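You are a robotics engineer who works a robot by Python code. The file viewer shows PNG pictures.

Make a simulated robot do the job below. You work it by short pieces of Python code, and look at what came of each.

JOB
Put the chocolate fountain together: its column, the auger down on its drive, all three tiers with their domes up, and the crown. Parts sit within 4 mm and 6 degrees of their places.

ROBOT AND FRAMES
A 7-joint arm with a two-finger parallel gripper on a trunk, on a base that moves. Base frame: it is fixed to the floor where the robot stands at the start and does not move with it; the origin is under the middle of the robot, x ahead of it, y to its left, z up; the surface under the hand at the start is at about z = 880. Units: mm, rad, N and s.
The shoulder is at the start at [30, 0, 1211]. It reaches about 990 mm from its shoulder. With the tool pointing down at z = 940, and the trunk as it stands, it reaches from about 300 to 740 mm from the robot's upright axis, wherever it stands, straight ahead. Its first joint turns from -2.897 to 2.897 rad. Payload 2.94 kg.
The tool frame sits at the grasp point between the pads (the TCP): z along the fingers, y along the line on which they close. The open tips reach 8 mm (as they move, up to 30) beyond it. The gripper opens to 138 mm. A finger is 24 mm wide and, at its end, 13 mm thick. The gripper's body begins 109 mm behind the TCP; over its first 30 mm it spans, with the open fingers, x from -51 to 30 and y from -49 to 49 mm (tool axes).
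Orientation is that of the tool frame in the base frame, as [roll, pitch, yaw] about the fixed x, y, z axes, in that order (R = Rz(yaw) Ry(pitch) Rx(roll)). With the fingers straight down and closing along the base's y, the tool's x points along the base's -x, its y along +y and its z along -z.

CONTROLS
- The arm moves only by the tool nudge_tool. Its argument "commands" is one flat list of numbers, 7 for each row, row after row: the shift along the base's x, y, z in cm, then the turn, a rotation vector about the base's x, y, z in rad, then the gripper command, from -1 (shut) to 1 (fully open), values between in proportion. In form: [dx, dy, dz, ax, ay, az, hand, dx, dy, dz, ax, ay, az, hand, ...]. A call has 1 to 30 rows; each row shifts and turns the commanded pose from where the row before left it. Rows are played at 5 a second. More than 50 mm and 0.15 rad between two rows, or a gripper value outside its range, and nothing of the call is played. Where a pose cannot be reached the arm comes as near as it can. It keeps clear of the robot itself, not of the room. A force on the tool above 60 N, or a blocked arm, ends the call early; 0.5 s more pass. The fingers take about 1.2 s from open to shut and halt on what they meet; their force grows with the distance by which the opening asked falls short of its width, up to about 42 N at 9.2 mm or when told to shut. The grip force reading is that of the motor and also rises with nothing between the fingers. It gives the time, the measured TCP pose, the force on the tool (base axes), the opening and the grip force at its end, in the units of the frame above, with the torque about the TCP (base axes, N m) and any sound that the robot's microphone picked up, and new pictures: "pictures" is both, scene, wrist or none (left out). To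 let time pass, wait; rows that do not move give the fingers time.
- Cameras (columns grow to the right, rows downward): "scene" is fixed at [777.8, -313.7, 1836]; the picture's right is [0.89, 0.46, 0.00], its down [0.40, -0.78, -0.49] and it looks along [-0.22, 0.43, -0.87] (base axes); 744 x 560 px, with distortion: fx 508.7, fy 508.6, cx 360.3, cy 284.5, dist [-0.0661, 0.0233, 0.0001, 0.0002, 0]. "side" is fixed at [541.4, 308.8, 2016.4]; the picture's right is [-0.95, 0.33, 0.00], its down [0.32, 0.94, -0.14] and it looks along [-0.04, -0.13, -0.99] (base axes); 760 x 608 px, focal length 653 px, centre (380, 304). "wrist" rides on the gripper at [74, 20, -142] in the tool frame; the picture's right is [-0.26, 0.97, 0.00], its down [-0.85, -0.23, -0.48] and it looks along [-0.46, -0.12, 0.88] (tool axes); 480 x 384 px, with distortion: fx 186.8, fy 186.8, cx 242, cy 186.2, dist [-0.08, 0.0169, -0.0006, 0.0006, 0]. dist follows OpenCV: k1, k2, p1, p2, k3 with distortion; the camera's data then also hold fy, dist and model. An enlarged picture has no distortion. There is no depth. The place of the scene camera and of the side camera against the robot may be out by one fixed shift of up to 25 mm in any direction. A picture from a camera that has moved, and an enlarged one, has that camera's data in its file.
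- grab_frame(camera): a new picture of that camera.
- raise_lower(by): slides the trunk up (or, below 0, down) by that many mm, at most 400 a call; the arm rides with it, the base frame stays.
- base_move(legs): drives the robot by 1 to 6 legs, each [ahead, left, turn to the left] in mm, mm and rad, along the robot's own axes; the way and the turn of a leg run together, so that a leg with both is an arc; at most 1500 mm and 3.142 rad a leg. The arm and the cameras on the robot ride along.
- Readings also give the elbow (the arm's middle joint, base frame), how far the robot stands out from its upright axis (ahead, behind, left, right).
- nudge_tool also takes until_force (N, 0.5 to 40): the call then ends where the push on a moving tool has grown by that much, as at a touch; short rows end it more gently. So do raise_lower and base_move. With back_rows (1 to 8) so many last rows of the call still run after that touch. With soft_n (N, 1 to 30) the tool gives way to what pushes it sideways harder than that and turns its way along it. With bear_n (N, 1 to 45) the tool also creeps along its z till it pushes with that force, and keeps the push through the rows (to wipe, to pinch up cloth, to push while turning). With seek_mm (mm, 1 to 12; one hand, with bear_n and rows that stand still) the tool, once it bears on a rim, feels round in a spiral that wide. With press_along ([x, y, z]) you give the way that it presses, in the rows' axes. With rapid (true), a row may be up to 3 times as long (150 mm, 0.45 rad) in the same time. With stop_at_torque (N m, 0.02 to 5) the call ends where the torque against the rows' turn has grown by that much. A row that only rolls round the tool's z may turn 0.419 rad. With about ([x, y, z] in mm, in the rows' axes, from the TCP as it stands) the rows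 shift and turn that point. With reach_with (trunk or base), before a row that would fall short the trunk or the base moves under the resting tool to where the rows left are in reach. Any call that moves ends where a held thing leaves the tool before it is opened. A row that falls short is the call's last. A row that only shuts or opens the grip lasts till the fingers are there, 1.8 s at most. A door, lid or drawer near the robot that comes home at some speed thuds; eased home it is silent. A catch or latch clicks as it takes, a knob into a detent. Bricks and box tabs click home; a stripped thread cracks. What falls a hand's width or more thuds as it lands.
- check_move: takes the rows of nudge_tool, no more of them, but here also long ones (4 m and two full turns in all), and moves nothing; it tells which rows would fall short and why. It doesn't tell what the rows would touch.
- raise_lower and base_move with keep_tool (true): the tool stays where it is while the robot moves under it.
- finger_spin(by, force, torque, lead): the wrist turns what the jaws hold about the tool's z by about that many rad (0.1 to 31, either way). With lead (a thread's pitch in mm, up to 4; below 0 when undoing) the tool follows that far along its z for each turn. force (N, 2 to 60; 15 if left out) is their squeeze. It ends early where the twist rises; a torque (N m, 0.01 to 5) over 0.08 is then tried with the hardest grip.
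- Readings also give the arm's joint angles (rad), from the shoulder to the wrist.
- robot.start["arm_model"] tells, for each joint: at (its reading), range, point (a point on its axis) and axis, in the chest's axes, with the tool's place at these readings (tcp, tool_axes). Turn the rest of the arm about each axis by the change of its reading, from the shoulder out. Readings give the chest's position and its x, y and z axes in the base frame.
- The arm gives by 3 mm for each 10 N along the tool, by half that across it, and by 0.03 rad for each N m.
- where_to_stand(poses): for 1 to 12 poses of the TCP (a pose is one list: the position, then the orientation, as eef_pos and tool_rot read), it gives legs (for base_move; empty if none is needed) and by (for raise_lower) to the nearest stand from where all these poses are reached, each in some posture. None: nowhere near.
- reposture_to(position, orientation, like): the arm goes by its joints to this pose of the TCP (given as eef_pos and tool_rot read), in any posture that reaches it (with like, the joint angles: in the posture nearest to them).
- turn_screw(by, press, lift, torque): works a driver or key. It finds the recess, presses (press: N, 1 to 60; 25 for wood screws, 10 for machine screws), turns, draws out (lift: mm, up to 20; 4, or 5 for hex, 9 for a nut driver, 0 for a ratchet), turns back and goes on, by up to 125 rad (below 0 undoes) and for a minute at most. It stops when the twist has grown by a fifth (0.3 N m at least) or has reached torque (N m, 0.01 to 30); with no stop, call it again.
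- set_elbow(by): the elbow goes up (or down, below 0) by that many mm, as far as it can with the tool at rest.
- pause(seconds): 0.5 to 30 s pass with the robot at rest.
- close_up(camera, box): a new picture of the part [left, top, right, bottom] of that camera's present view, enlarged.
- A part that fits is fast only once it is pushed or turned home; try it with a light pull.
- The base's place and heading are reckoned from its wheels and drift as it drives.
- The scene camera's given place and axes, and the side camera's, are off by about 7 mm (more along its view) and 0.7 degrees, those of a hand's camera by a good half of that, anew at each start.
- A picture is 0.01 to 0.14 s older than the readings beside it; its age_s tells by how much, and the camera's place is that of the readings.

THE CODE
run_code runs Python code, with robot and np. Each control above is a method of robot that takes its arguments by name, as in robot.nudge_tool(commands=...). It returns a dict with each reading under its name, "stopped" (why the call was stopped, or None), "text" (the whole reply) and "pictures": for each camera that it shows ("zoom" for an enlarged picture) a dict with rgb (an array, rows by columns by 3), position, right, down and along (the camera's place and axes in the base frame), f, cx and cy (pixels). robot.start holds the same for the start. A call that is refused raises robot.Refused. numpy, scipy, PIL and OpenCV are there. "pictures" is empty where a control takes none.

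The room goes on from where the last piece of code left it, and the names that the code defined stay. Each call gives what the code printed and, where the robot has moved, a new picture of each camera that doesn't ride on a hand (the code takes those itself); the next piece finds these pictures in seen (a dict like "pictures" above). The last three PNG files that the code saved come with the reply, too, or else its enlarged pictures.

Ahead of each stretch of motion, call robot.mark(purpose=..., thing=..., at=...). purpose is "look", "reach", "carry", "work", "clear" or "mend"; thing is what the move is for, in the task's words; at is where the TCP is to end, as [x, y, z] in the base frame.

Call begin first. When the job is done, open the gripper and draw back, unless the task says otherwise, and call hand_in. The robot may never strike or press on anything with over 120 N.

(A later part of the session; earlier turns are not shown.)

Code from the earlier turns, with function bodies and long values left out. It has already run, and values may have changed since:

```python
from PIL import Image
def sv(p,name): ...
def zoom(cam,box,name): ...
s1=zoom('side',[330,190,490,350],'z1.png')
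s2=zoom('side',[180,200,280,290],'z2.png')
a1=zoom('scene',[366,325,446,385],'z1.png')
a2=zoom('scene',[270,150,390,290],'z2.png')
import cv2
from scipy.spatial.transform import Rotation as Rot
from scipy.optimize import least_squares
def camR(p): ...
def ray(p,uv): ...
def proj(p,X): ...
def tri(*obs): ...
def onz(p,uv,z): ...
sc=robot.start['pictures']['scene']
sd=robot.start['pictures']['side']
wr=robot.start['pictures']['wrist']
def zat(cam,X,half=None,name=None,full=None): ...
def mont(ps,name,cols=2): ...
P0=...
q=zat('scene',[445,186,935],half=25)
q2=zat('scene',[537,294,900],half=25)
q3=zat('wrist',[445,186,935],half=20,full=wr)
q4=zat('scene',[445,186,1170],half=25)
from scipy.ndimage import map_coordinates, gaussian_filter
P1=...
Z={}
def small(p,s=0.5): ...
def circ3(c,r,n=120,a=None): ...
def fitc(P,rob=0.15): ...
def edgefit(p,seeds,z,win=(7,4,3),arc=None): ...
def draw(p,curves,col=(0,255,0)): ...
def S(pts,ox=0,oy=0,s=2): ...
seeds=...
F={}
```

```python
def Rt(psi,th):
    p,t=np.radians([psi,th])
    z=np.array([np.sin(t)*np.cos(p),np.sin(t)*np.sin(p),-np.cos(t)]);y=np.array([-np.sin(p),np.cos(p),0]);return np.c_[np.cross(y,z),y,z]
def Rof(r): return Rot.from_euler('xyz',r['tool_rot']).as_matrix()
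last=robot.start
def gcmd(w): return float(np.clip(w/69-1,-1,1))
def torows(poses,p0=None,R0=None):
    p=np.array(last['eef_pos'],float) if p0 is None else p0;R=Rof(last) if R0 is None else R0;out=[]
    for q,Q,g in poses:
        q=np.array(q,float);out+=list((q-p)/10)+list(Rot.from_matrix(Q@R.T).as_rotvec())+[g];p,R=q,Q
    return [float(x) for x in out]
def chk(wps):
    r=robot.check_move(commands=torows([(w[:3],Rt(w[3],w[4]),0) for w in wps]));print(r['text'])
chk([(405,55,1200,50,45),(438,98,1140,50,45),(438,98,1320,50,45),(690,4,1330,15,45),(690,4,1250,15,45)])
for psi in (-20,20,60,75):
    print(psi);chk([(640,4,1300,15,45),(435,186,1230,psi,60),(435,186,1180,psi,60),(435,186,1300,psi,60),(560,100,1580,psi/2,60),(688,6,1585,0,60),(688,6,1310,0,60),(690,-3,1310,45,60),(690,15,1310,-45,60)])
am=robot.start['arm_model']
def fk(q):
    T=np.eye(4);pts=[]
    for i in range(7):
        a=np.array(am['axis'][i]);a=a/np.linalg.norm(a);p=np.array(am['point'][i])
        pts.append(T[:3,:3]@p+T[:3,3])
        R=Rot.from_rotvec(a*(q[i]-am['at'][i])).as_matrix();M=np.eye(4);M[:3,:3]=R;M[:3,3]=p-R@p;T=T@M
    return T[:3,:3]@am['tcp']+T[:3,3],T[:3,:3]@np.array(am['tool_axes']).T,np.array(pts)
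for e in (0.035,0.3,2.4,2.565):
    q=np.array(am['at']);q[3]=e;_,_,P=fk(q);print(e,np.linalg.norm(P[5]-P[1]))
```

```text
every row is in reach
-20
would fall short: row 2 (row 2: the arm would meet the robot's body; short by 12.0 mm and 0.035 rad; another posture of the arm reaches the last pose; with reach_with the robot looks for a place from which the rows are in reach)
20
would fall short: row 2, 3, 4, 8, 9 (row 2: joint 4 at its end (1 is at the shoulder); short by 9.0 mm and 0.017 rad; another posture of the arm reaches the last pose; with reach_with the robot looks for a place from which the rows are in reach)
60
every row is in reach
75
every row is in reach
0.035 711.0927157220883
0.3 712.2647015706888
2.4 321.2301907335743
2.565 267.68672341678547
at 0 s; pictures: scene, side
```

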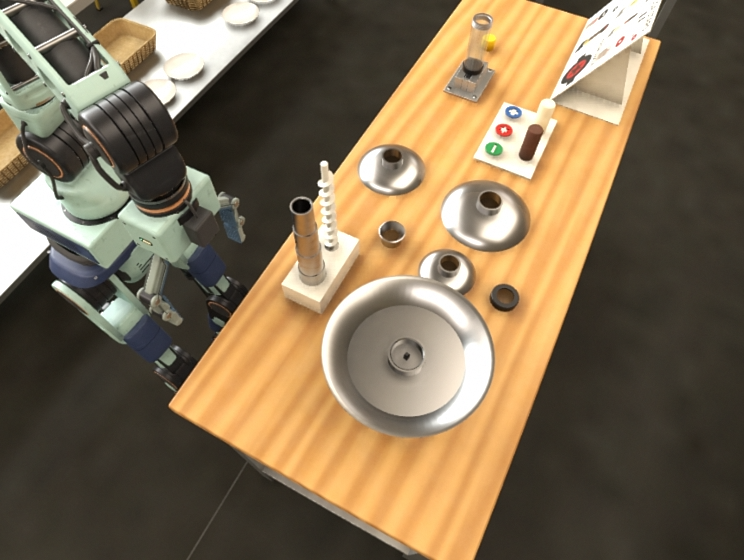

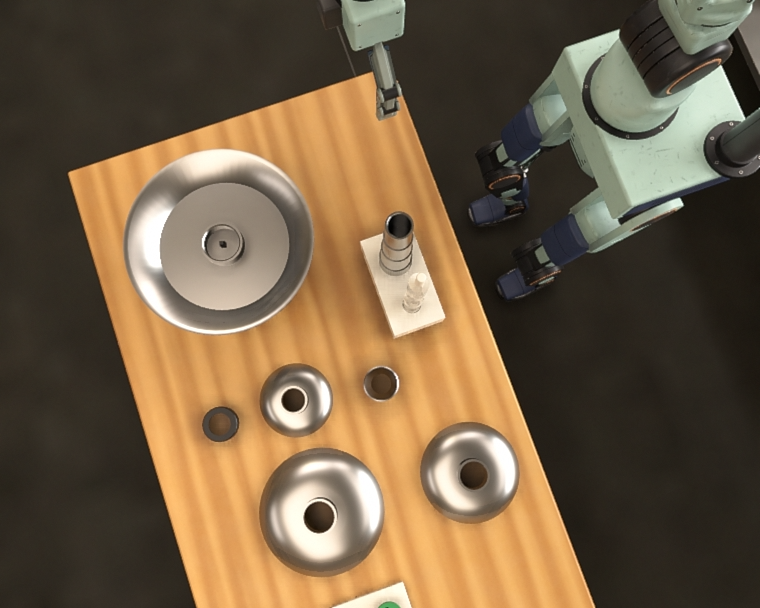

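```python
def box(cam,u,v,hw):
    W,H={'scene':(744,560),'side':(760,608),'wrist':(480,384)}[cam];hh=hw*H/W
    u=min(max(u,hw),W-hw);v=min(max(v,hh),H-hh)
    r=robot.close_up(camera=cam,box=[float(u-hw),float(v-hh),float(u+hw),float(v+hh)]);q=r['pictures']['zoom'];q['cam']=cam
    return q
G0={}
G0['sL']=zat('scene',[419.6,-35,1240],half=45);G0['sR']=zat('scene',[419.6,-175,1240],half=45);G0['side']=zat('side',[419.6,-70,1240],half=60)
G0['wL']=box('wrist',372,178,52);G0['wR']=box('wrist',145,222,52)
mont([G0['wL'],G0['wR']],'z1.png')
C={}
for c,full in (('scene',sc),('side',sd),('wrist',wr)):
    for k,X in dict(tc=[326,-247,877],tc2=[880,-247,877],s1=[492,57,932],s2=[398,57,932],s3=[490,227,932],s4=[398,227,932]).items():
        C[k,c]=zat(c,X,half=22 if c!='wrist' else 14,full=full)
ks=['tc','tc2','s1','s2','s3','s4']
mont([small(C[k,c]) for c in ('scene','side') for k in ks],'z2.png',3)
mont([C[k,'wrist'] for k in ks],'z3.png',3)
print(robot.grab_frame(camera='wrist').keys())
```

```text
dict_keys(['stopped', 'text', 'taken', 'pictures'])
at 0 s; pictures: z1.png, z2.png, z3.png
```

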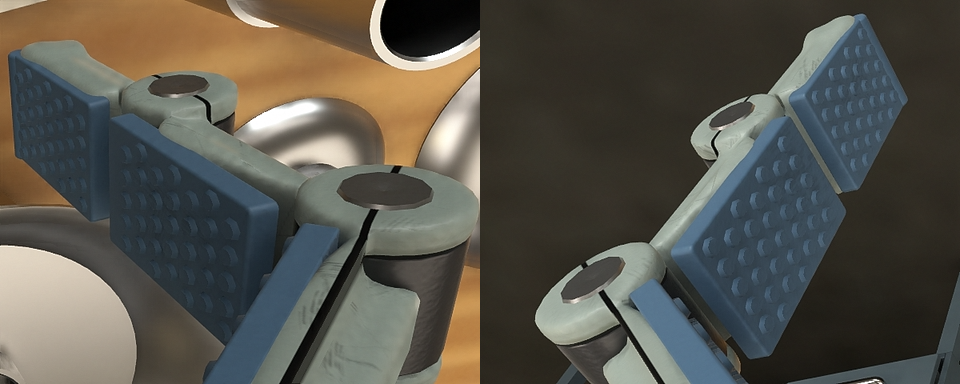

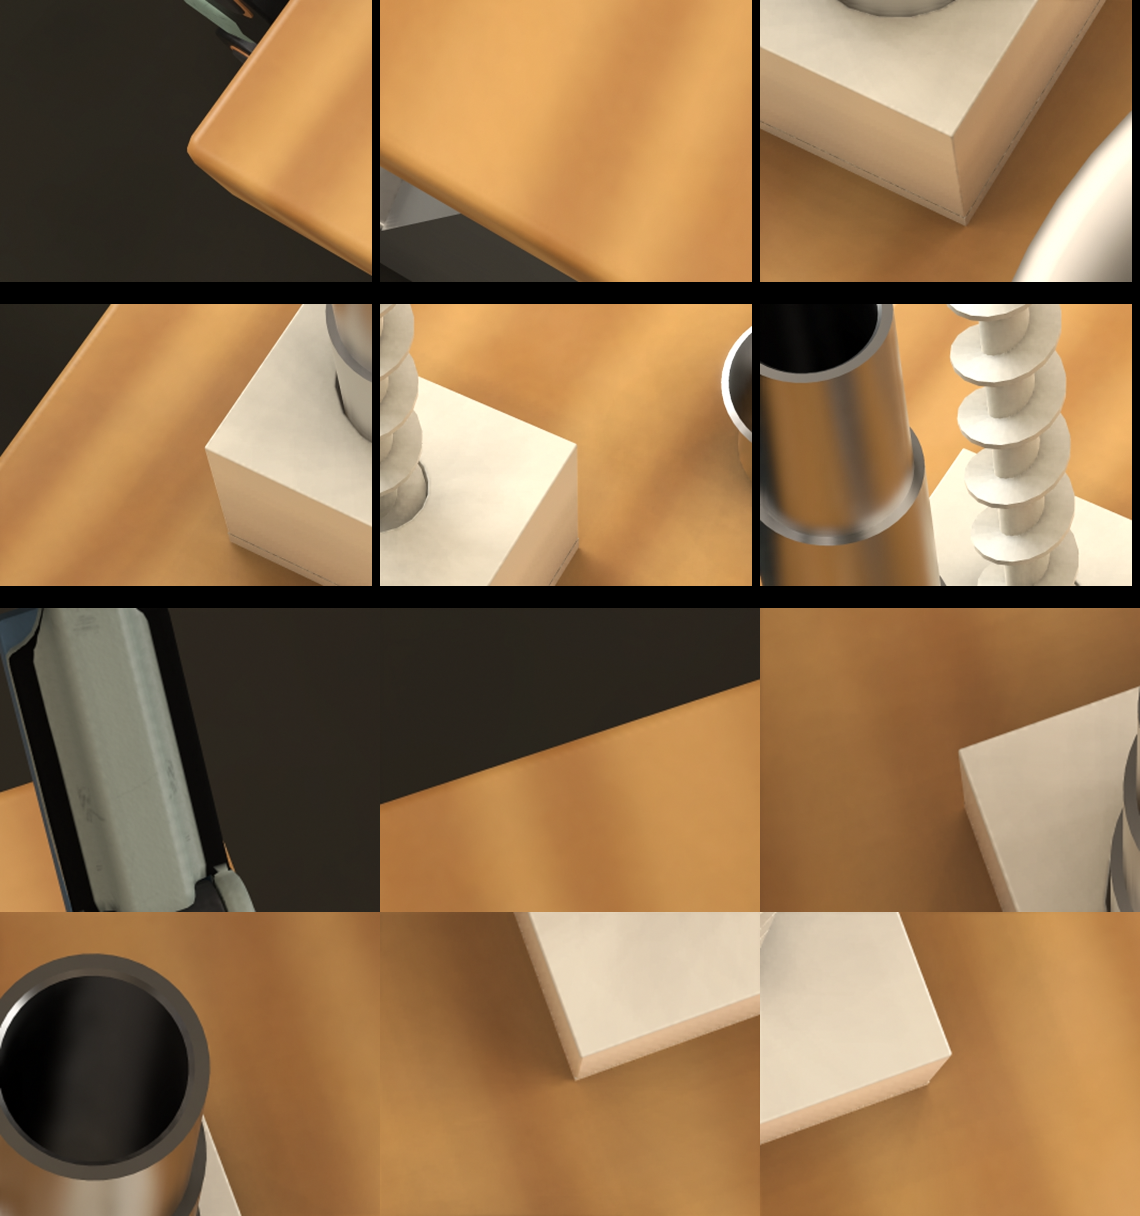

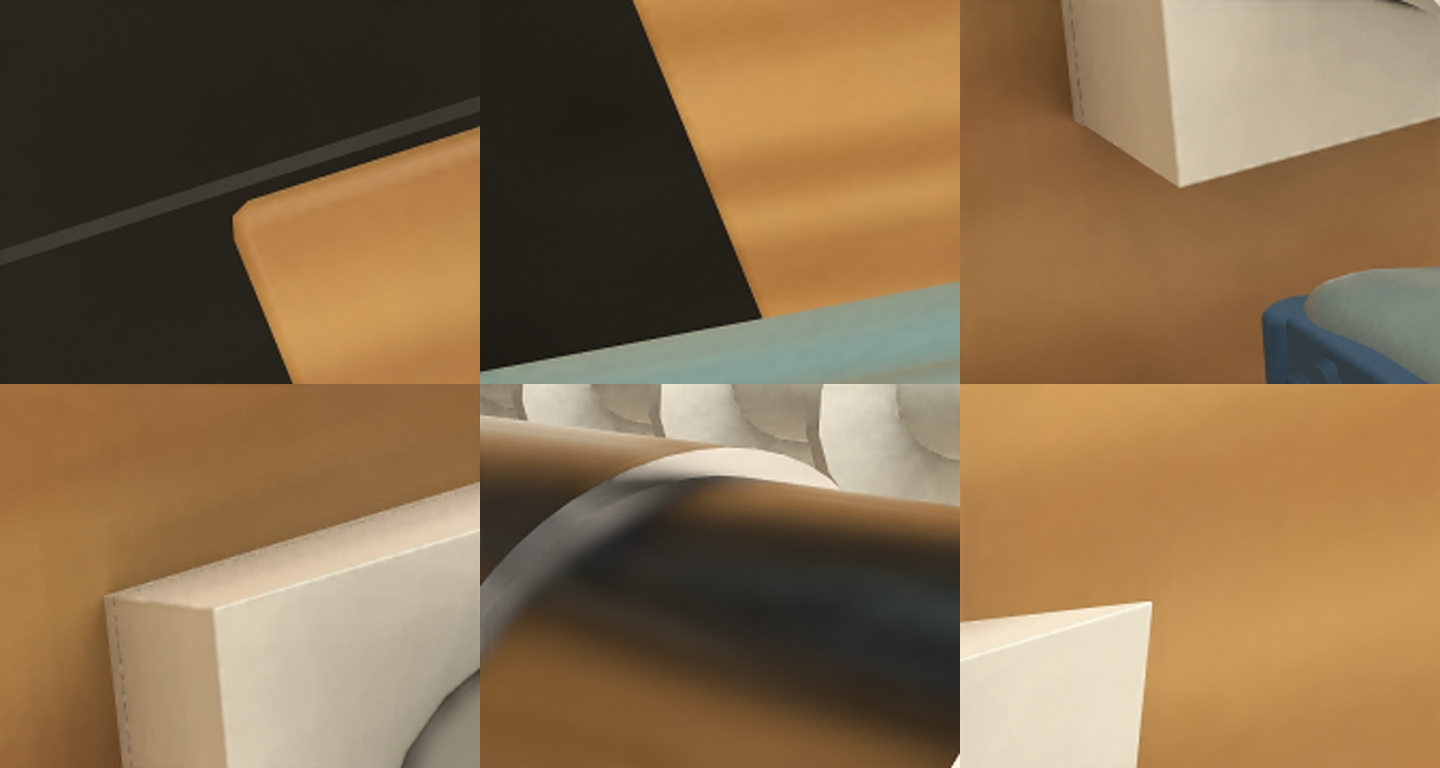

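```python
# bundle adjustment
POSE={0:(np.array(last['eef_pos'],float),Rof(last))}
print('mount',Rof(last).T@(wr['position']-last['eef_pos']), Rof(last).T@camR(wr).T)
OB=[]  # (kind,name,pic,poseid,data)
for k,f in F.items(): OB.append(('circ',k[0],f['p'],0,f['pts'][::8]))
VAR={k:np.array(list(P1[k])+[F[k,'side']['r']],float) for k in P1}
def addpt(name,p,pid,uv): OB.append(('pt',name,p,pid,np.array(uv,float)))
addpt('s1',C['s1','scene'],0,(382,272));addpt('s1',C['s1','side'],0,(400,284));addpt('s1',C['s1','wrist'],0,(221,185))
addpt('s2',C['s2','scene'],0,(412,286));addpt('s2',C['s2','wrist'],0,(216,225))
addpt('s3',C['s3','scene'],0,(392,280));addpt('s3',C['s3','side'],0,(404,290))
addpt('s4',C['s4','scene'],0,(406,290));addpt('s4',C['s4','side'],0,(382,282));addpt('s4',C['s4','wrist'],0,(191,218))
addpt('b1',C['s1','scene'],0,(410,450));addpt('b1',C['s1','wrist'],0,(115,121));addpt('b1',C['s1','side'],0,(410,400))
addpt('b2',C['s2','scene'],0,(460,478));addpt('b2',C['s2','wrist'],0,(105,212))
addpt('b3',C['s3','scene'],0,(398,488));addpt('b3',C['s3','side'],0,(392,336))
VAR.update({k:np.array(v,float) for k,v in dict(s1=[492,57,932],s2=[398,57,932],s3=[490,227,932],s4=[398,227,932],b1=[492,57,877],b2=[398,57,877],b3=[490,227,877]).items()})
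def addtp(name,p,pid,uv,sg): OB.append(('tp',name,p,pid,(np.array(uv,float),np.array(sg,float))))
addtp('pd138',G0['wL'],0,(178,85),(1,1,1));addtp('pp138',G0['wL'],0,(384,187),(1,1,1))
addtp('pd138',G0['wR'],0,(251,113),(1,-1,1));addtp('pp138',G0['wR'],0,(112,277),(1,-1,1))
addtp('pd138',G0['sL'],0,(493,182),(-1,1,1));addtp('pp138',G0['sL'],0,(446,33),(-1,1,1))
addtp('pd138',G0['sR'],0,(393,301),(-1,-1,1));addtp('pp138',G0['sR'],0,(300,189),(-1,-1,1))
VAR['pd138']=np.array([14,80,-25.]);VAR['pp138']=np.array([14,80,-60.])
for c in ('scene','side','wrist'): VAR[c]=np.zeros(6)
VAR['shift']=np.zeros(3);VAR['pose0']=np.zeros(6)
def rv(v): return Rot.from_rotvec(np.array(v)/1000).as_matrix()
def truepose(pid,V):
    t,R=POSE[pid];d=V.get('pose%s'%pid,np.zeros(6));return t+d[:3],rv(d[3:])@R
def fix(p,pid=None,V=None):
    V=V or VAR;q=dict(p);d=V[p['cam']];M=camR(p).T
    if p['cam']=='wrist':
        t,R=POSE[pid];t2,R2=truepose(pid,V)
        q['position']=t2+R2@(R.T@(p['position']-t)+d[:3]);M=R2@rv(d[3:])@R.T@M
    else:
        q['position']=p['position']+d[:3]+V['shift'];M=rv(d[3:])@M
    q['right'],q['down'],q['along']=M.T;return q
def onzs(q,U,z):
    U=np.atleast_2d(U);D=np.c_[(U[:,0]-q['cx'])/q['f'],(U[:,1]-q['cy'])/q['f'],np.ones(len(U))]@camR(q)
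    return q['position']+D*((z-q['position'][2])/D[:,2])[:,None]
EXTRA=[]
def resid(V,show=False):
    out=[]
    for kind,name,p,pid,data in OB:
        q=fix(p,pid,V);X=V[name]
        if kind=='circ':
            P=onzs(q,data,X[2]);e=(np.hypot(*(P[:,:2]-X[:2]).T)-X[3])/0.25
        else:
            uv=data
            if kind=='tp': uv,sg=data;t,R=truepose(pid,V);X=t+R@(X*sg)
            e=(proj(q,X)[0]-uv)/2.0
        out.append(e)
        if show and np.abs(e).max()>1.5: print(kind,name,p['cam'],pid,np.abs(e).max().round(1))
    for c in ('scene','side'): out+= [V[c][:3]/5,V[c][3:]/8]
    out+=[V['wrist'][:3]/2.5,V['wrist'][3:]/4,V['shift']/12]
    for k in V:
        if k.startswith('pose'): out+=[V[k][:3]/0.3,V[k][3:]/1.0]
    out.append(np.array([V[k][2]-V['s1'][2] for k in ('s2','s3','s4')])/0.2)
    out.append(np.array([V[k][2]-V['b1'][2] for k in ('b2','b3')])/0.4)
    for i in '123': out.append((V['s'+i][:2]-V['b'+i][:2])/0.5)
    for f in EXTRA: out.append(np.atleast_1d(f(V)))
    return np.concatenate(out)
def BA(show=None):
    ks=list(VAR);ix=np.cumsum([0]+[len(VAR[k]) for k in ks])
    un=lambda x:{k:x[ix[i]:ix[i+1]] for i,k in enumerate(ks)}
    o=least_squares(lambda x:resid(un(x)),np.concatenate([VAR[k] for k in ks]),loss='soft_l1',max_nfev=25)
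    VAR.update(un(o.x));sdv=un(np.sqrt(np.diag(np.linalg.pinv(o.jac.T@o.jac))))
    print('cost',o.cost,len(o.fun));resid(VAR,True)
    for k in (show or ks): print(k,VAR[k],'+-',sdv[k])
import time;t0=time.time();BA();print(time.time()-t0)
def ontool(p,pid,uv,y):
    o,d=ray(fix(p,pid),uv);t,R=truepose(pid,VAR);o=R.T@(o-t);d=R.T@d;return o+d*(y-o[1])/d[1]
for uv in [(381,14),(428,100),(312,97),(375,190),(308,118),(365,210),(196,250),(287,355)]: print(ontool(G0['wR'],0,uv,-69.5))
```

```text
mount [  73.05   18.37 -143.34] [[-0.26 -0.85 -0.46]
 [ 0.97 -0.23 -0.12]
 [-0.   -0.48  0.88]]
cost 11.974532934307009 310
coltop [ 446.39  101.55 1154.73   19.61] +- [0.63 2.22 5.41 0.21]
socket [ 701.47    0.9  1012.42   29.64] +- [3.1  1.32 6.42 0.32]
crown [537.79 288.71 906.15  29.61] +- [1.65 4.31 7.33 0.32]
small [684.37 266.08 915.57  19.97] +- [3.05 4.08 7.23 0.22]
mid [445.46 478.42 922.23  22.48] +- [1.31 6.37 7.26 0.25]
big [702.3  456.07 928.3   24.97] +- [3.33 6.13 7.16 0.27]
s1 [491.46  51.76 928.8 ] +- [1.1  1.79 7.11]
s2 [401.85  51.35 928.81] +- [0.82 1.78 7.11]
s3 [490.44 222.07 928.81] +- [1.22 3.58 7.11]
s4 [400.6  221.18 928.8 ] +- [0.95 3.58 7.11]
b1 [491.76  51.62 873.82] +- [1.17 1.82 7.62]
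b2 [401.68  50.81 873.72] +- [0.87 1.81 7.62]
b3 [490.63 222.07 873.69] +- [1.27 3.61 7.63]
pd138 [ 13.83  83.06 -24.68] +- [0.4  0.93 4.97]
pp138 [ 13.91  83.99 -64.81] +- [0.37 0.94 4.8 ]
scene [ 1.25 -3.94 -0.23  2.9   5.44  5.97] +- [3.86 5.77 3.64 1.4  2.03 1.83]
side [ 0.01  2.16 -1.64 -2.63  1.27 -7.02] +- [3.72 5.05 3.86 2.18 1.94 1.84]
wrist [ 0.41 -4.38 -2.95 -0.83  1.57  5.01] +- [0.81 0.32 4.59 1.43 1.89 1.57]
shift [ 5.12 -4.24 -5.18] +- [4.39 4.66 7.44]
pose0 [-0.   -0.    0.02  0.13  0.01  0.06] +- [0.3  0.3  0.3  0.94 0.97 0.99]
2.670039176940918
[ 12.93 -69.5   10.27]
[-11.8  -69.5   11.75]
[ 14.8  -69.5  -26.06]
[ -9.52 -69.5  -23.74]
[ 12.92 -69.5  -30.08]
[ -9.54 -69.5  -29.58]
[ 15.47 -69.5  -65.19]
[ -8.56 -69.5  -63.48]
at 0 s; pictures: none, as the robot has not moved
```

```python
from scipy.ndimage import gaussian_filter1d
CUR=np.array([419.6,-104.6,1223.3,0,0,138.])
def path(wps,v=36,w=0.12,rnd=25,start=None):
    W=np.array([CUR if start is None else start]+[list(x) for x in wps],float)
    def cost(a,b): return max(np.linalg.norm(b[:3]-a[:3])/v,Rot.from_matrix(Rt(*b[3:5])@Rt(*a[3:5]).T).magnitude()/w,abs(b[5]-a[5])/20,1e-6)
    s=np.r_[0,np.cumsum([cost(a,b) for a,b in zip(W[:-1],W[1:])])]
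    n=400;u=np.linspace(0,s[-1],n);D=np.array([np.interp(u,s,W[:,k]) for k in range(6)]).T
    if len(W)>2 and rnd>0:
        sg=min(rnd/v/(s[-1]/n),90);m=int(4*sg)+1
        E=np.r_[2*D[0]-D[m:0:-1],D,2*D[-1]-D[-2:-m-2:-1]];D=gaussian_filter1d(E,sg,axis=0)[m:-m]
        u=np.r_[0,np.cumsum([cost(a,b) for a,b in zip(D[:-1],D[1:])])]
    L=u[-1];N=1
    while True:
        k=np.arange(N)+0.5;sp=np.minimum(1,np.minimum(k,N-k)/2.5)
        if sp.sum()>=L: break
        N+=1
    t=np.cumsum(sp)/sp.sum()*L
    out=np.array([np.interp(t,u,D[:,k]) for k in range(6)]).T;out[-1]=W[-1];return out
def show(r):
    print({k:r[k] for k in ('stopped','t','eef_pos','tool_rot','wrist_force','torque','grip_width','grip_force','joint angles','chest position') if k in r})
def play(Pth,check=True,frommeas=True,**kw):
    global last,CUR
    poses=[(x[:3],Rt(x[3],x[4]),gcmd(x[5])) for x in Pth]
    rows=torows(poses) if frommeas else torows(poses,CUR[:3],Rt(*CUR[3:5]))
    if check:
        c=robot.check_move(commands=rows)['text']
        if 'every row' not in c: print(c);raise RuntimeError('reach')
    last=robot.nudge_tool(commands=rows,**kw);CUR=np.array(Pth[-1],float)
    print(len(Pth),'rows; err',np.array(last['eef_pos'])-CUR[:3],Rot.from_matrix(Rof(last)@Rt(*CUR[3:5]).T).as_rotvec()*1000);show(last)
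    return last
def tcp(G,psi,th,d): return np.array(G,float)-d*Rt(psi,th)[:,2]
G=[446.4,101.5,1128]
robot.mark(purpose='reach',thing='column',at=[float(x) for x in tcp(G,55,45,10)])
r=play(path([[*tcp(G,55,45,65),55,45,80]]))
print(r['text'])
```

```text
13 rows; err [ 0.26 -0.15 -0.76] [ 2.32 -4.71 -0.88]
{'stopped': None, 't': 3.1, 'eef_pos': [420.3, 63.7, 1173.2], 'tool_rot': [-3.138, 0.79, -2.18], 'wrist_force': [0.2, 0.2, 0.0], 'torque': [0.01, 0.0, -0.03], 'grip_width': 80.6, 'grip_force': 0.1, 'joint angles': [-0.531, -0.098, -0.82, 2.365, 0.986, 0.838, -1.946], 'chest position': [0.1, -0.4, 1210.4]}
t: 3.1
eef_pos: [420.3, 63.7, 1173.2]
tool_rot: [-3.138, 0.79, -2.18]
wrist_force: [0.2, 0.2, 0.0]
torque: [0.01, 0.0, -0.03]
grip_width: 80.6
grip_force: 0.1
joint angles: [-0.531, -0.098, -0.82, 2.365, 0.986, 0.838, -1.946]
elbow: [31.5, -28.1, 1574.0]
joints allow a turn about the tool's z of: [4.887, -1.047]
trunk travel left (down, up): [-431.0, 23.0]
robot x, y, heading: [-0.1, 3.4, 0.003]
stands out: [479.0, 283.0, 283.0, 283.0]
chest position: [0.1, -0.4, 1210.4]
chest axes: [[1.0, 0.0, 0.0002], [0.0, 1.0, 0.0001], [-0.0002, -0.0001, 1.0]]
at 3 s; pictures: scene, side
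```

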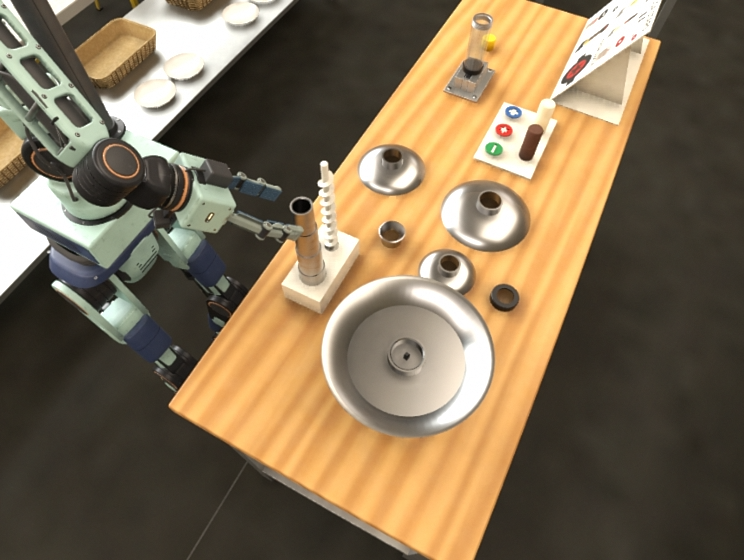

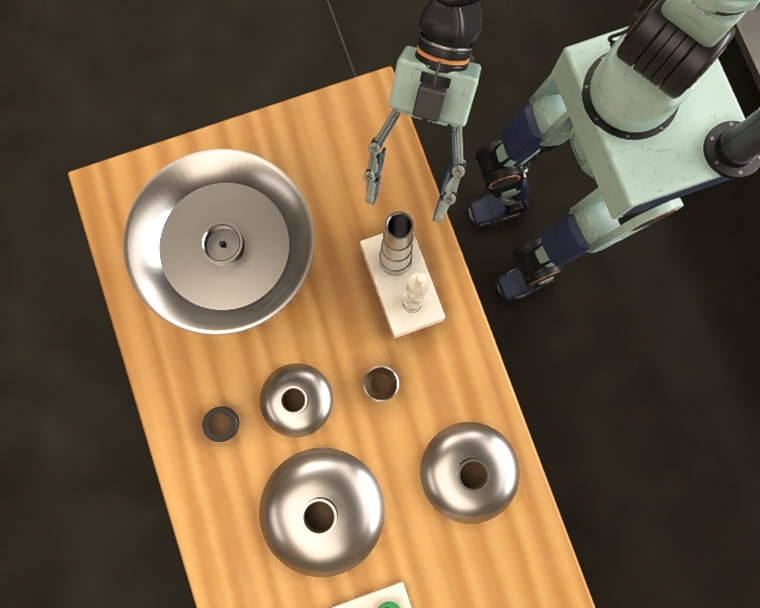

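```python
def newpose(pid):
    POSE[pid]=(np.array(last['eef_pos'],float),Rof(last));VAR['pose%s'%pid]=np.zeros(6)
    w=robot.grab_frame(camera='wrist')['pictures']['wrist'];w['cam']='wrist';WF[pid]=w
    print('mount',Rof(last).T@(w['position']-last['eef_pos']));return w
WF={0:wr};sc['cam']='scene';sd['cam']='side';wr['cam']='wrist'
def zf(cam,X,half,pid=None):
    full=fix({'scene':sc,'side':sd}[cam] if cam!='wrist' else WF[pid],pid)
    return zat(cam,X,half=half,full=full)
w=newpose(1)
Image.fromarray(cv2.resize(w['rgb'],None,fx=2,fy=2,interpolation=cv2.INTER_CUBIC)).save('z1.png')
def T2W(X,pid): t,R=POSE[pid];return t+R@np.array(X,float)
G1={c:zf(c,T2W([0,0,-30],1),50) for c in ('scene','side')}
mont([G1['scene'],G1['side']],'z2.png')
G1['wL']=zf('wrist',T2W([5,50,-20],1),50,1);G1['wR']=zf('wrist',T2W([5,-50,-20],1),50,1)
W1={k:zf('wrist',VAR[k][:3],24 if k=='coltop' else 14,1) for k in ('coltop','crown','small','mid','big','s1','s2')}
mont([G1['wL'],G1['wR']]+list(W1.values()),'z3.png',3)
```

```text
mount [  72.98   18.62 -142.06]
at 3 s; pictures: z1.png, z2.png, z3.png
```

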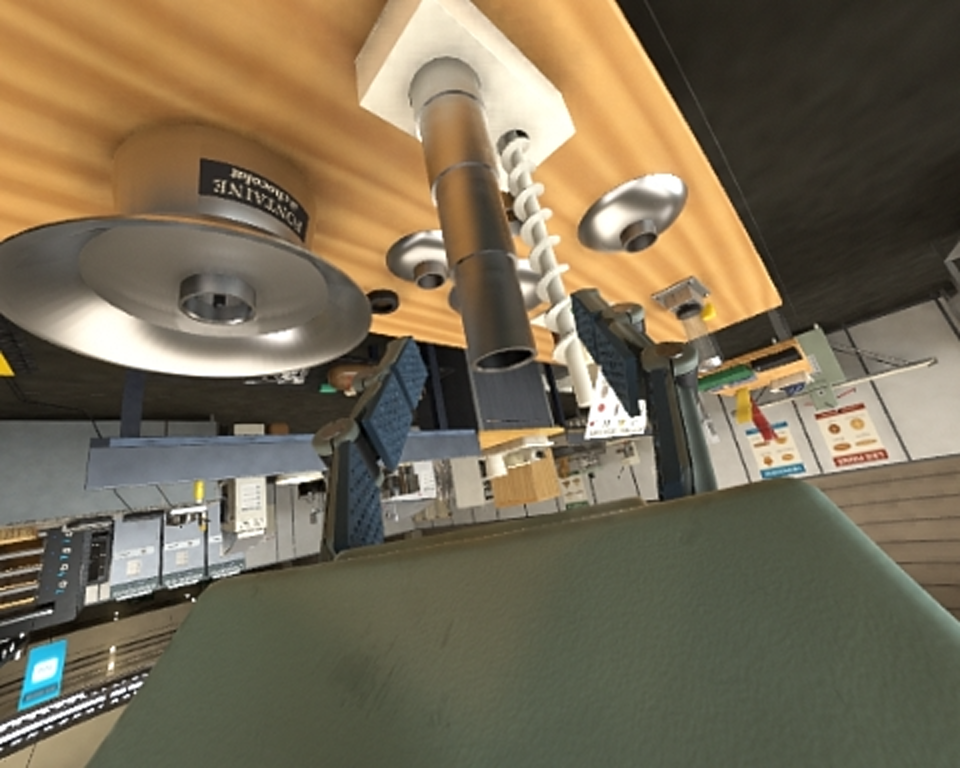

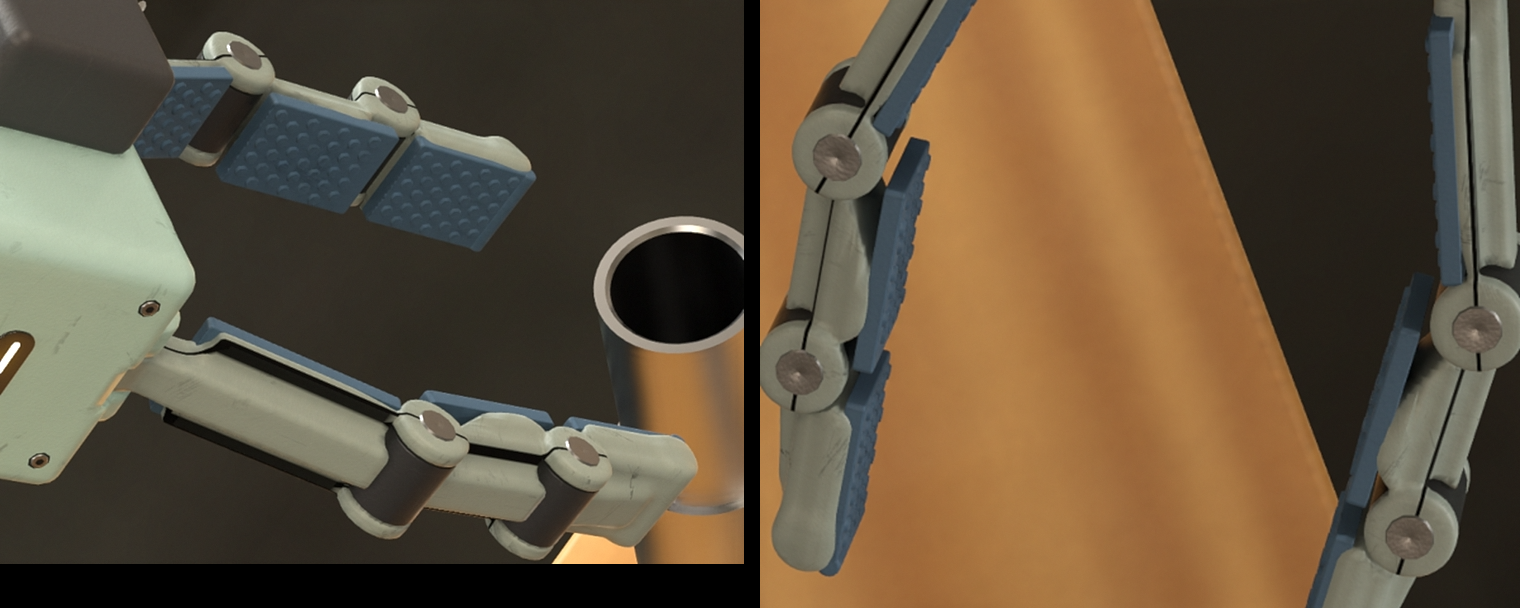

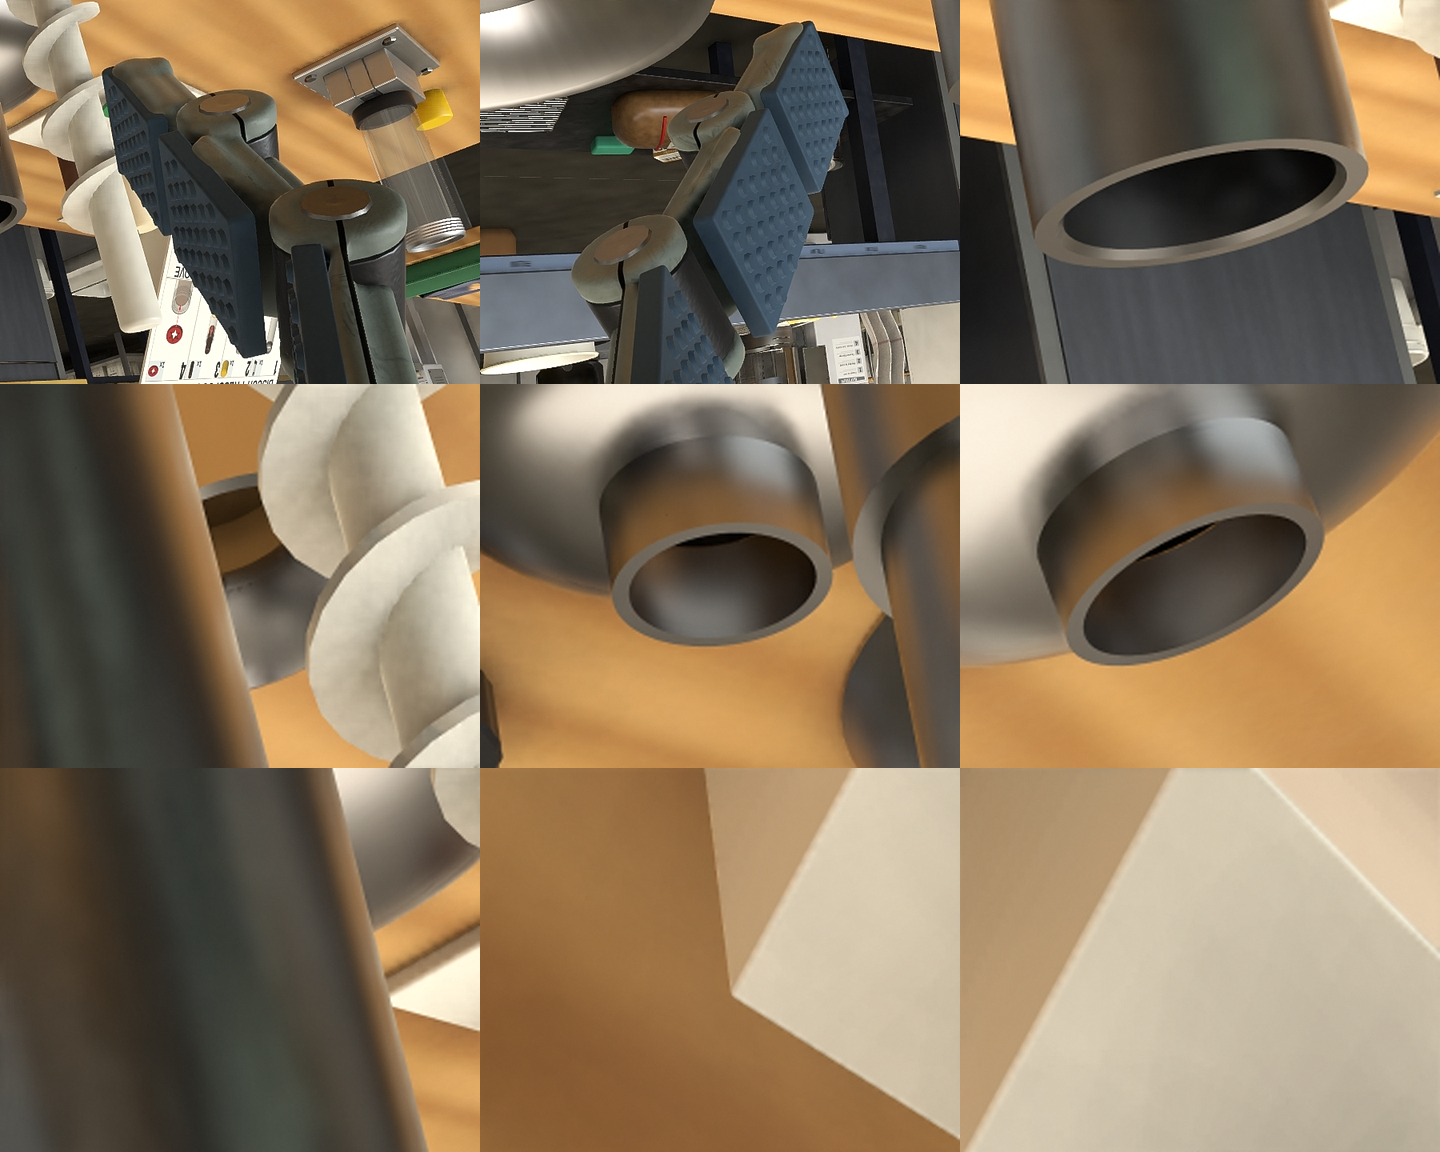

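```python
def autocirc(name,p,pid,seeds=None,win=(8,4,3),arc=None,add=True):
    q=fix(p,pid);X=VAR[name]
    if seeds is None: seeds=proj(q,circ3(X,X[3],8))
    f=edgefit(q,seeds,X[2],win,arc);print(name,p['cam'],f['c'],round(f['r'],2),round(f['rms'],3),f['n'])
    if add: OB.append(('circ',name,p,pid,f['pts'][::8]))
    return f
W1['socket']=zf('wrist',VAR['socket'][:3],24,1);W1['s4']=zf('wrist',VAR['s4'],14,1)
fs=[autocirc('coltop',W1['coltop'],1,[(73,238),(320,138),(408,170),(150,268)]),
autocirc('small',W1['small'],1,[(148,205),(255,148),(337,193),(220,254)]),
autocirc('mid',W1['mid'],1,[(123,245),(300,129),(346,158),(165,270)]),
autocirc('socket',W1['socket'],1,add=False)]
addpt('s1',W1['s1'],1,(253,227))
for nm,p,uv,sg in [('pp80','scene',(243,55),(-1,1,1)),('pd80','scene',(392,98),(-1,1,1)),('pp80','scene',(437,426),(-1,-1,1)),('pd80','scene',(582,451),(-1,-1,1)),
 ('pp80','side',(77,158),(-1,-1,1)),('pd80','side',(39,371),(-1,-1,1)),('pp80','side',(717,329),(-1,1,1)),('pd80','side',(649,537),(-1,1,1)),
 ('pp80','wL',(336,201),(1,1,1)),('pd80','wL',(224,102),(1,1,1)),('pp80','wR',(141,243),(1,-1,1)),('pd80','wR',(227,108),(1,-1,1))]:
    addtp(nm,G1[p],1,uv,sg)
VAR['pd80']=np.array([14,54,-10.]);VAR['pp80']=np.array([14,54,-50.])
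BA()
mont([draw(f['p'],[circ3(f['c'],f['r'],50)]) for f in fs]+[W1['s4']],'z1.png',3)
for uv in [(329,21),(370,115),(287,92),(338,195)]: print(ontool(G1['wR'],1,uv,-40.8))
for uv in [(537,177),(480,251),(420,141),(363,218)]: print(ontool(G1['scene'],1,uv,40.8))
for uv in [(381,14),(428,100),(312,97),(375,190)]: print(ontool(G0['wR'],0,uv,-69.5))
```

```text
coltop wrist [ 450.02  105.69 1154.73] 19.9 0.072 108
small wrist [687.04 268.57 915.57] 20.0 0.063 104
mid wrist [447.51 480.72 922.23] 22.49 0.062 106
socket wrist [ 699.78    1.88 1012.42] 28.47 0.244 74
cost 19.155734076161657 383
pt b1 wrist 0 1.6
coltop [ 446.85  101.38 1158.98   19.62] +- [0.39 0.63 0.79 0.07]
socket [ 701.98    0.62 1016.6    29.65] +- [1.13 0.56 1.27 0.11]
crown [538.46 288.58 909.89  29.62] +- [0.78 1.35 1.57 0.11]
small [685.11 265.85 919.46  19.98] +- [1.19 1.28 1.54 0.08]
mid [446.12 478.49 925.7   22.5 ] +- [0.74 2.01 1.52 0.09]
big [703.13 455.98 932.02  24.97] +- [1.35 1.9  1.51 0.1 ]
s1 [491.99  51.57 932.74] +- [0.58 0.63 1.48]
s2 [402.37  51.18 932.75] +- [0.47 0.65 1.49]
s3 [491.06 221.91 932.73] +- [0.64 1.14 1.49]
s4 [401.2  221.06 932.73] +- [0.5  1.14 1.48]
b1 [492.31  51.43 877.63] +- [0.64 0.7  1.75]
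b2 [402.21  50.63 877.56] +- [0.51 0.73 1.77]
b3 [491.26 221.93 877.48] +- [0.67 1.17 1.76]
pd138 [ 13.58  83.11 -28.84] +- [0.38 0.41 0.93]
pp138 [ 13.65  83.99 -69.08] +- [0.31 0.4  0.78]
scene [ 0.79 -3.21  0.91  1.99  4.61  5.42] +- [3.53 4.25 3.52 0.98 1.25 1.3 ]
side [ 0.06  2.1  -1.15 -2.23  0.84 -7.46] +- [3.52 4.19 3.56 1.67 1.38 1.32]
wrist [ 0.06 -4.37 -7.24 -0.49  1.24  5.14] +- [0.31 0.22 0.65 1.01 1.19 1.18]
shift [ 5.28 -4.75 -1.28] +- [3.67 4.17 4.03]
pose0 [ 0.08  0.04 -0.08 -0.14  0.33 -0.19] +- [0.28 0.3  0.29 0.84 0.87 0.81]
pose1 [-0.08 -0.04  0.08  0.07 -0.03  0.08] +- [0.28 0.3  0.29 0.85 0.81 0.81]
pd80 [13.6  54.4  -8.95] +- [0.31 0.26 0.83]
pp80 [ 13.45  55.54 -48.99] +- [0.28 0.26 0.76]
[ 13.12 -40.8   25.31]
[-12.47 -40.8   27.84]
[ 15.45 -40.8  -12.77]
[ -9.06 -40.8  -10.23]
[-12.51  40.8   28.02]
[11.65 40.8  28.04]
[-13.64  40.8   -7.44]
[10.52 40.8  -7.33]
[ 12.58 -69.5    5.82]
[-12.13 -69.5    7.28]
[ 14.45 -69.5  -30.47]
[ -9.86 -69.5  -28.16]
at 3 s; pictures: z1.png
```

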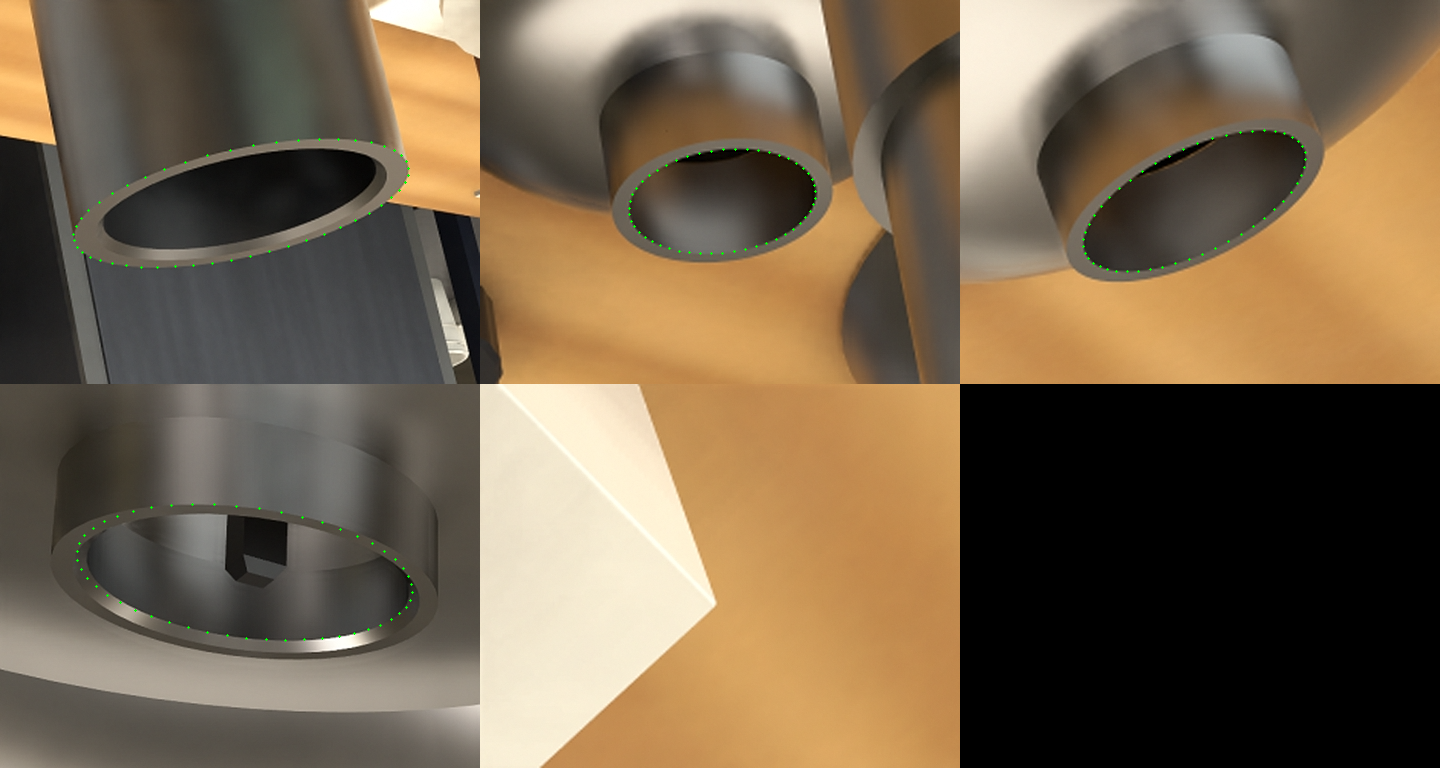

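```python
f=autocirc('socket',W1['socket'],1,[(76,178),(200,128),(420,215),(290,269)],win=(4,3))
addpt('s4',W1['s4'],1,(236,220))
BA(['coltop','socket','crown','small','mid','big','b1','s1'])
fa1,fs2,fa2,fs1=[fix(dict(p,cam=c)) for p,c in ((a1,'scene'),(s2,'side'),(a2,'scene'),(s1,'side'))]
print('drive top',tri((fa1,(378,270)),(fs2,(323,290)),(fix(W1['socket'],1),(255,196))))
print('aug top',tri((fa2,(349,54)),(fs1,(422,332))))
D={c:zf(c,[702,0.6,1003],10) for c in ('scene','side')}
mont([D['scene'],D['side']],'z1.png')
cw=zf('wrist',[446.8,101.4,1060],105,1)
cw1=zf('wrist',[446.8,101.4,960],35,1);cw2=zf('wrist',[446.8,101.4,1035],35,1);cw3=zf('wrist',[446.8,101.4,1095],35,1)
mont([cw,cw1,cw2,cw3],'z2.png')
cs=zf('side',[446.8,101.4,1060],38);cc=zf('scene',[446.8,101.4,1060],55)
mont([cs,cc],'z3.png')
```

```text
socket wrist [ 701.69    0.49 1016.6 ] 29.72 0.068 95
cost 20.627172156268397 397
pt b1 wrist 0 1.6
coltop [ 446.85  101.4  1158.92   19.61] +- [0.39 0.62 0.78 0.07]
socket [ 701.98    0.67 1016.32   29.67] +- [1.12 0.55 1.22 0.11]
crown [538.41 288.76 909.63  29.63] +- [0.77 1.32 1.52 0.11]
small [685.11 266.01 919.22  19.99] +- [1.18 1.25 1.5  0.08]
mid [446.04 478.78 925.43  22.51] +- [0.74 1.96 1.47 0.09]
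big [703.16 456.21 931.77  24.98] +- [1.34 1.85 1.46 0.1 ]
b1 [492.23  51.55 877.34] +- [0.62 0.67 1.69]
s1 [491.95  51.66 932.59] +- [0.57 0.61 1.45]
drive top (array([ 701.7 ,    0.79, 1014.5 ]), array([0.22, 0.25, 0.15]))
aug top (array([ 446.62,  181.77, 1184.34]), array([0., 0.]))
at 3 s; pictures: z1.png, z2.png, z3.png
```

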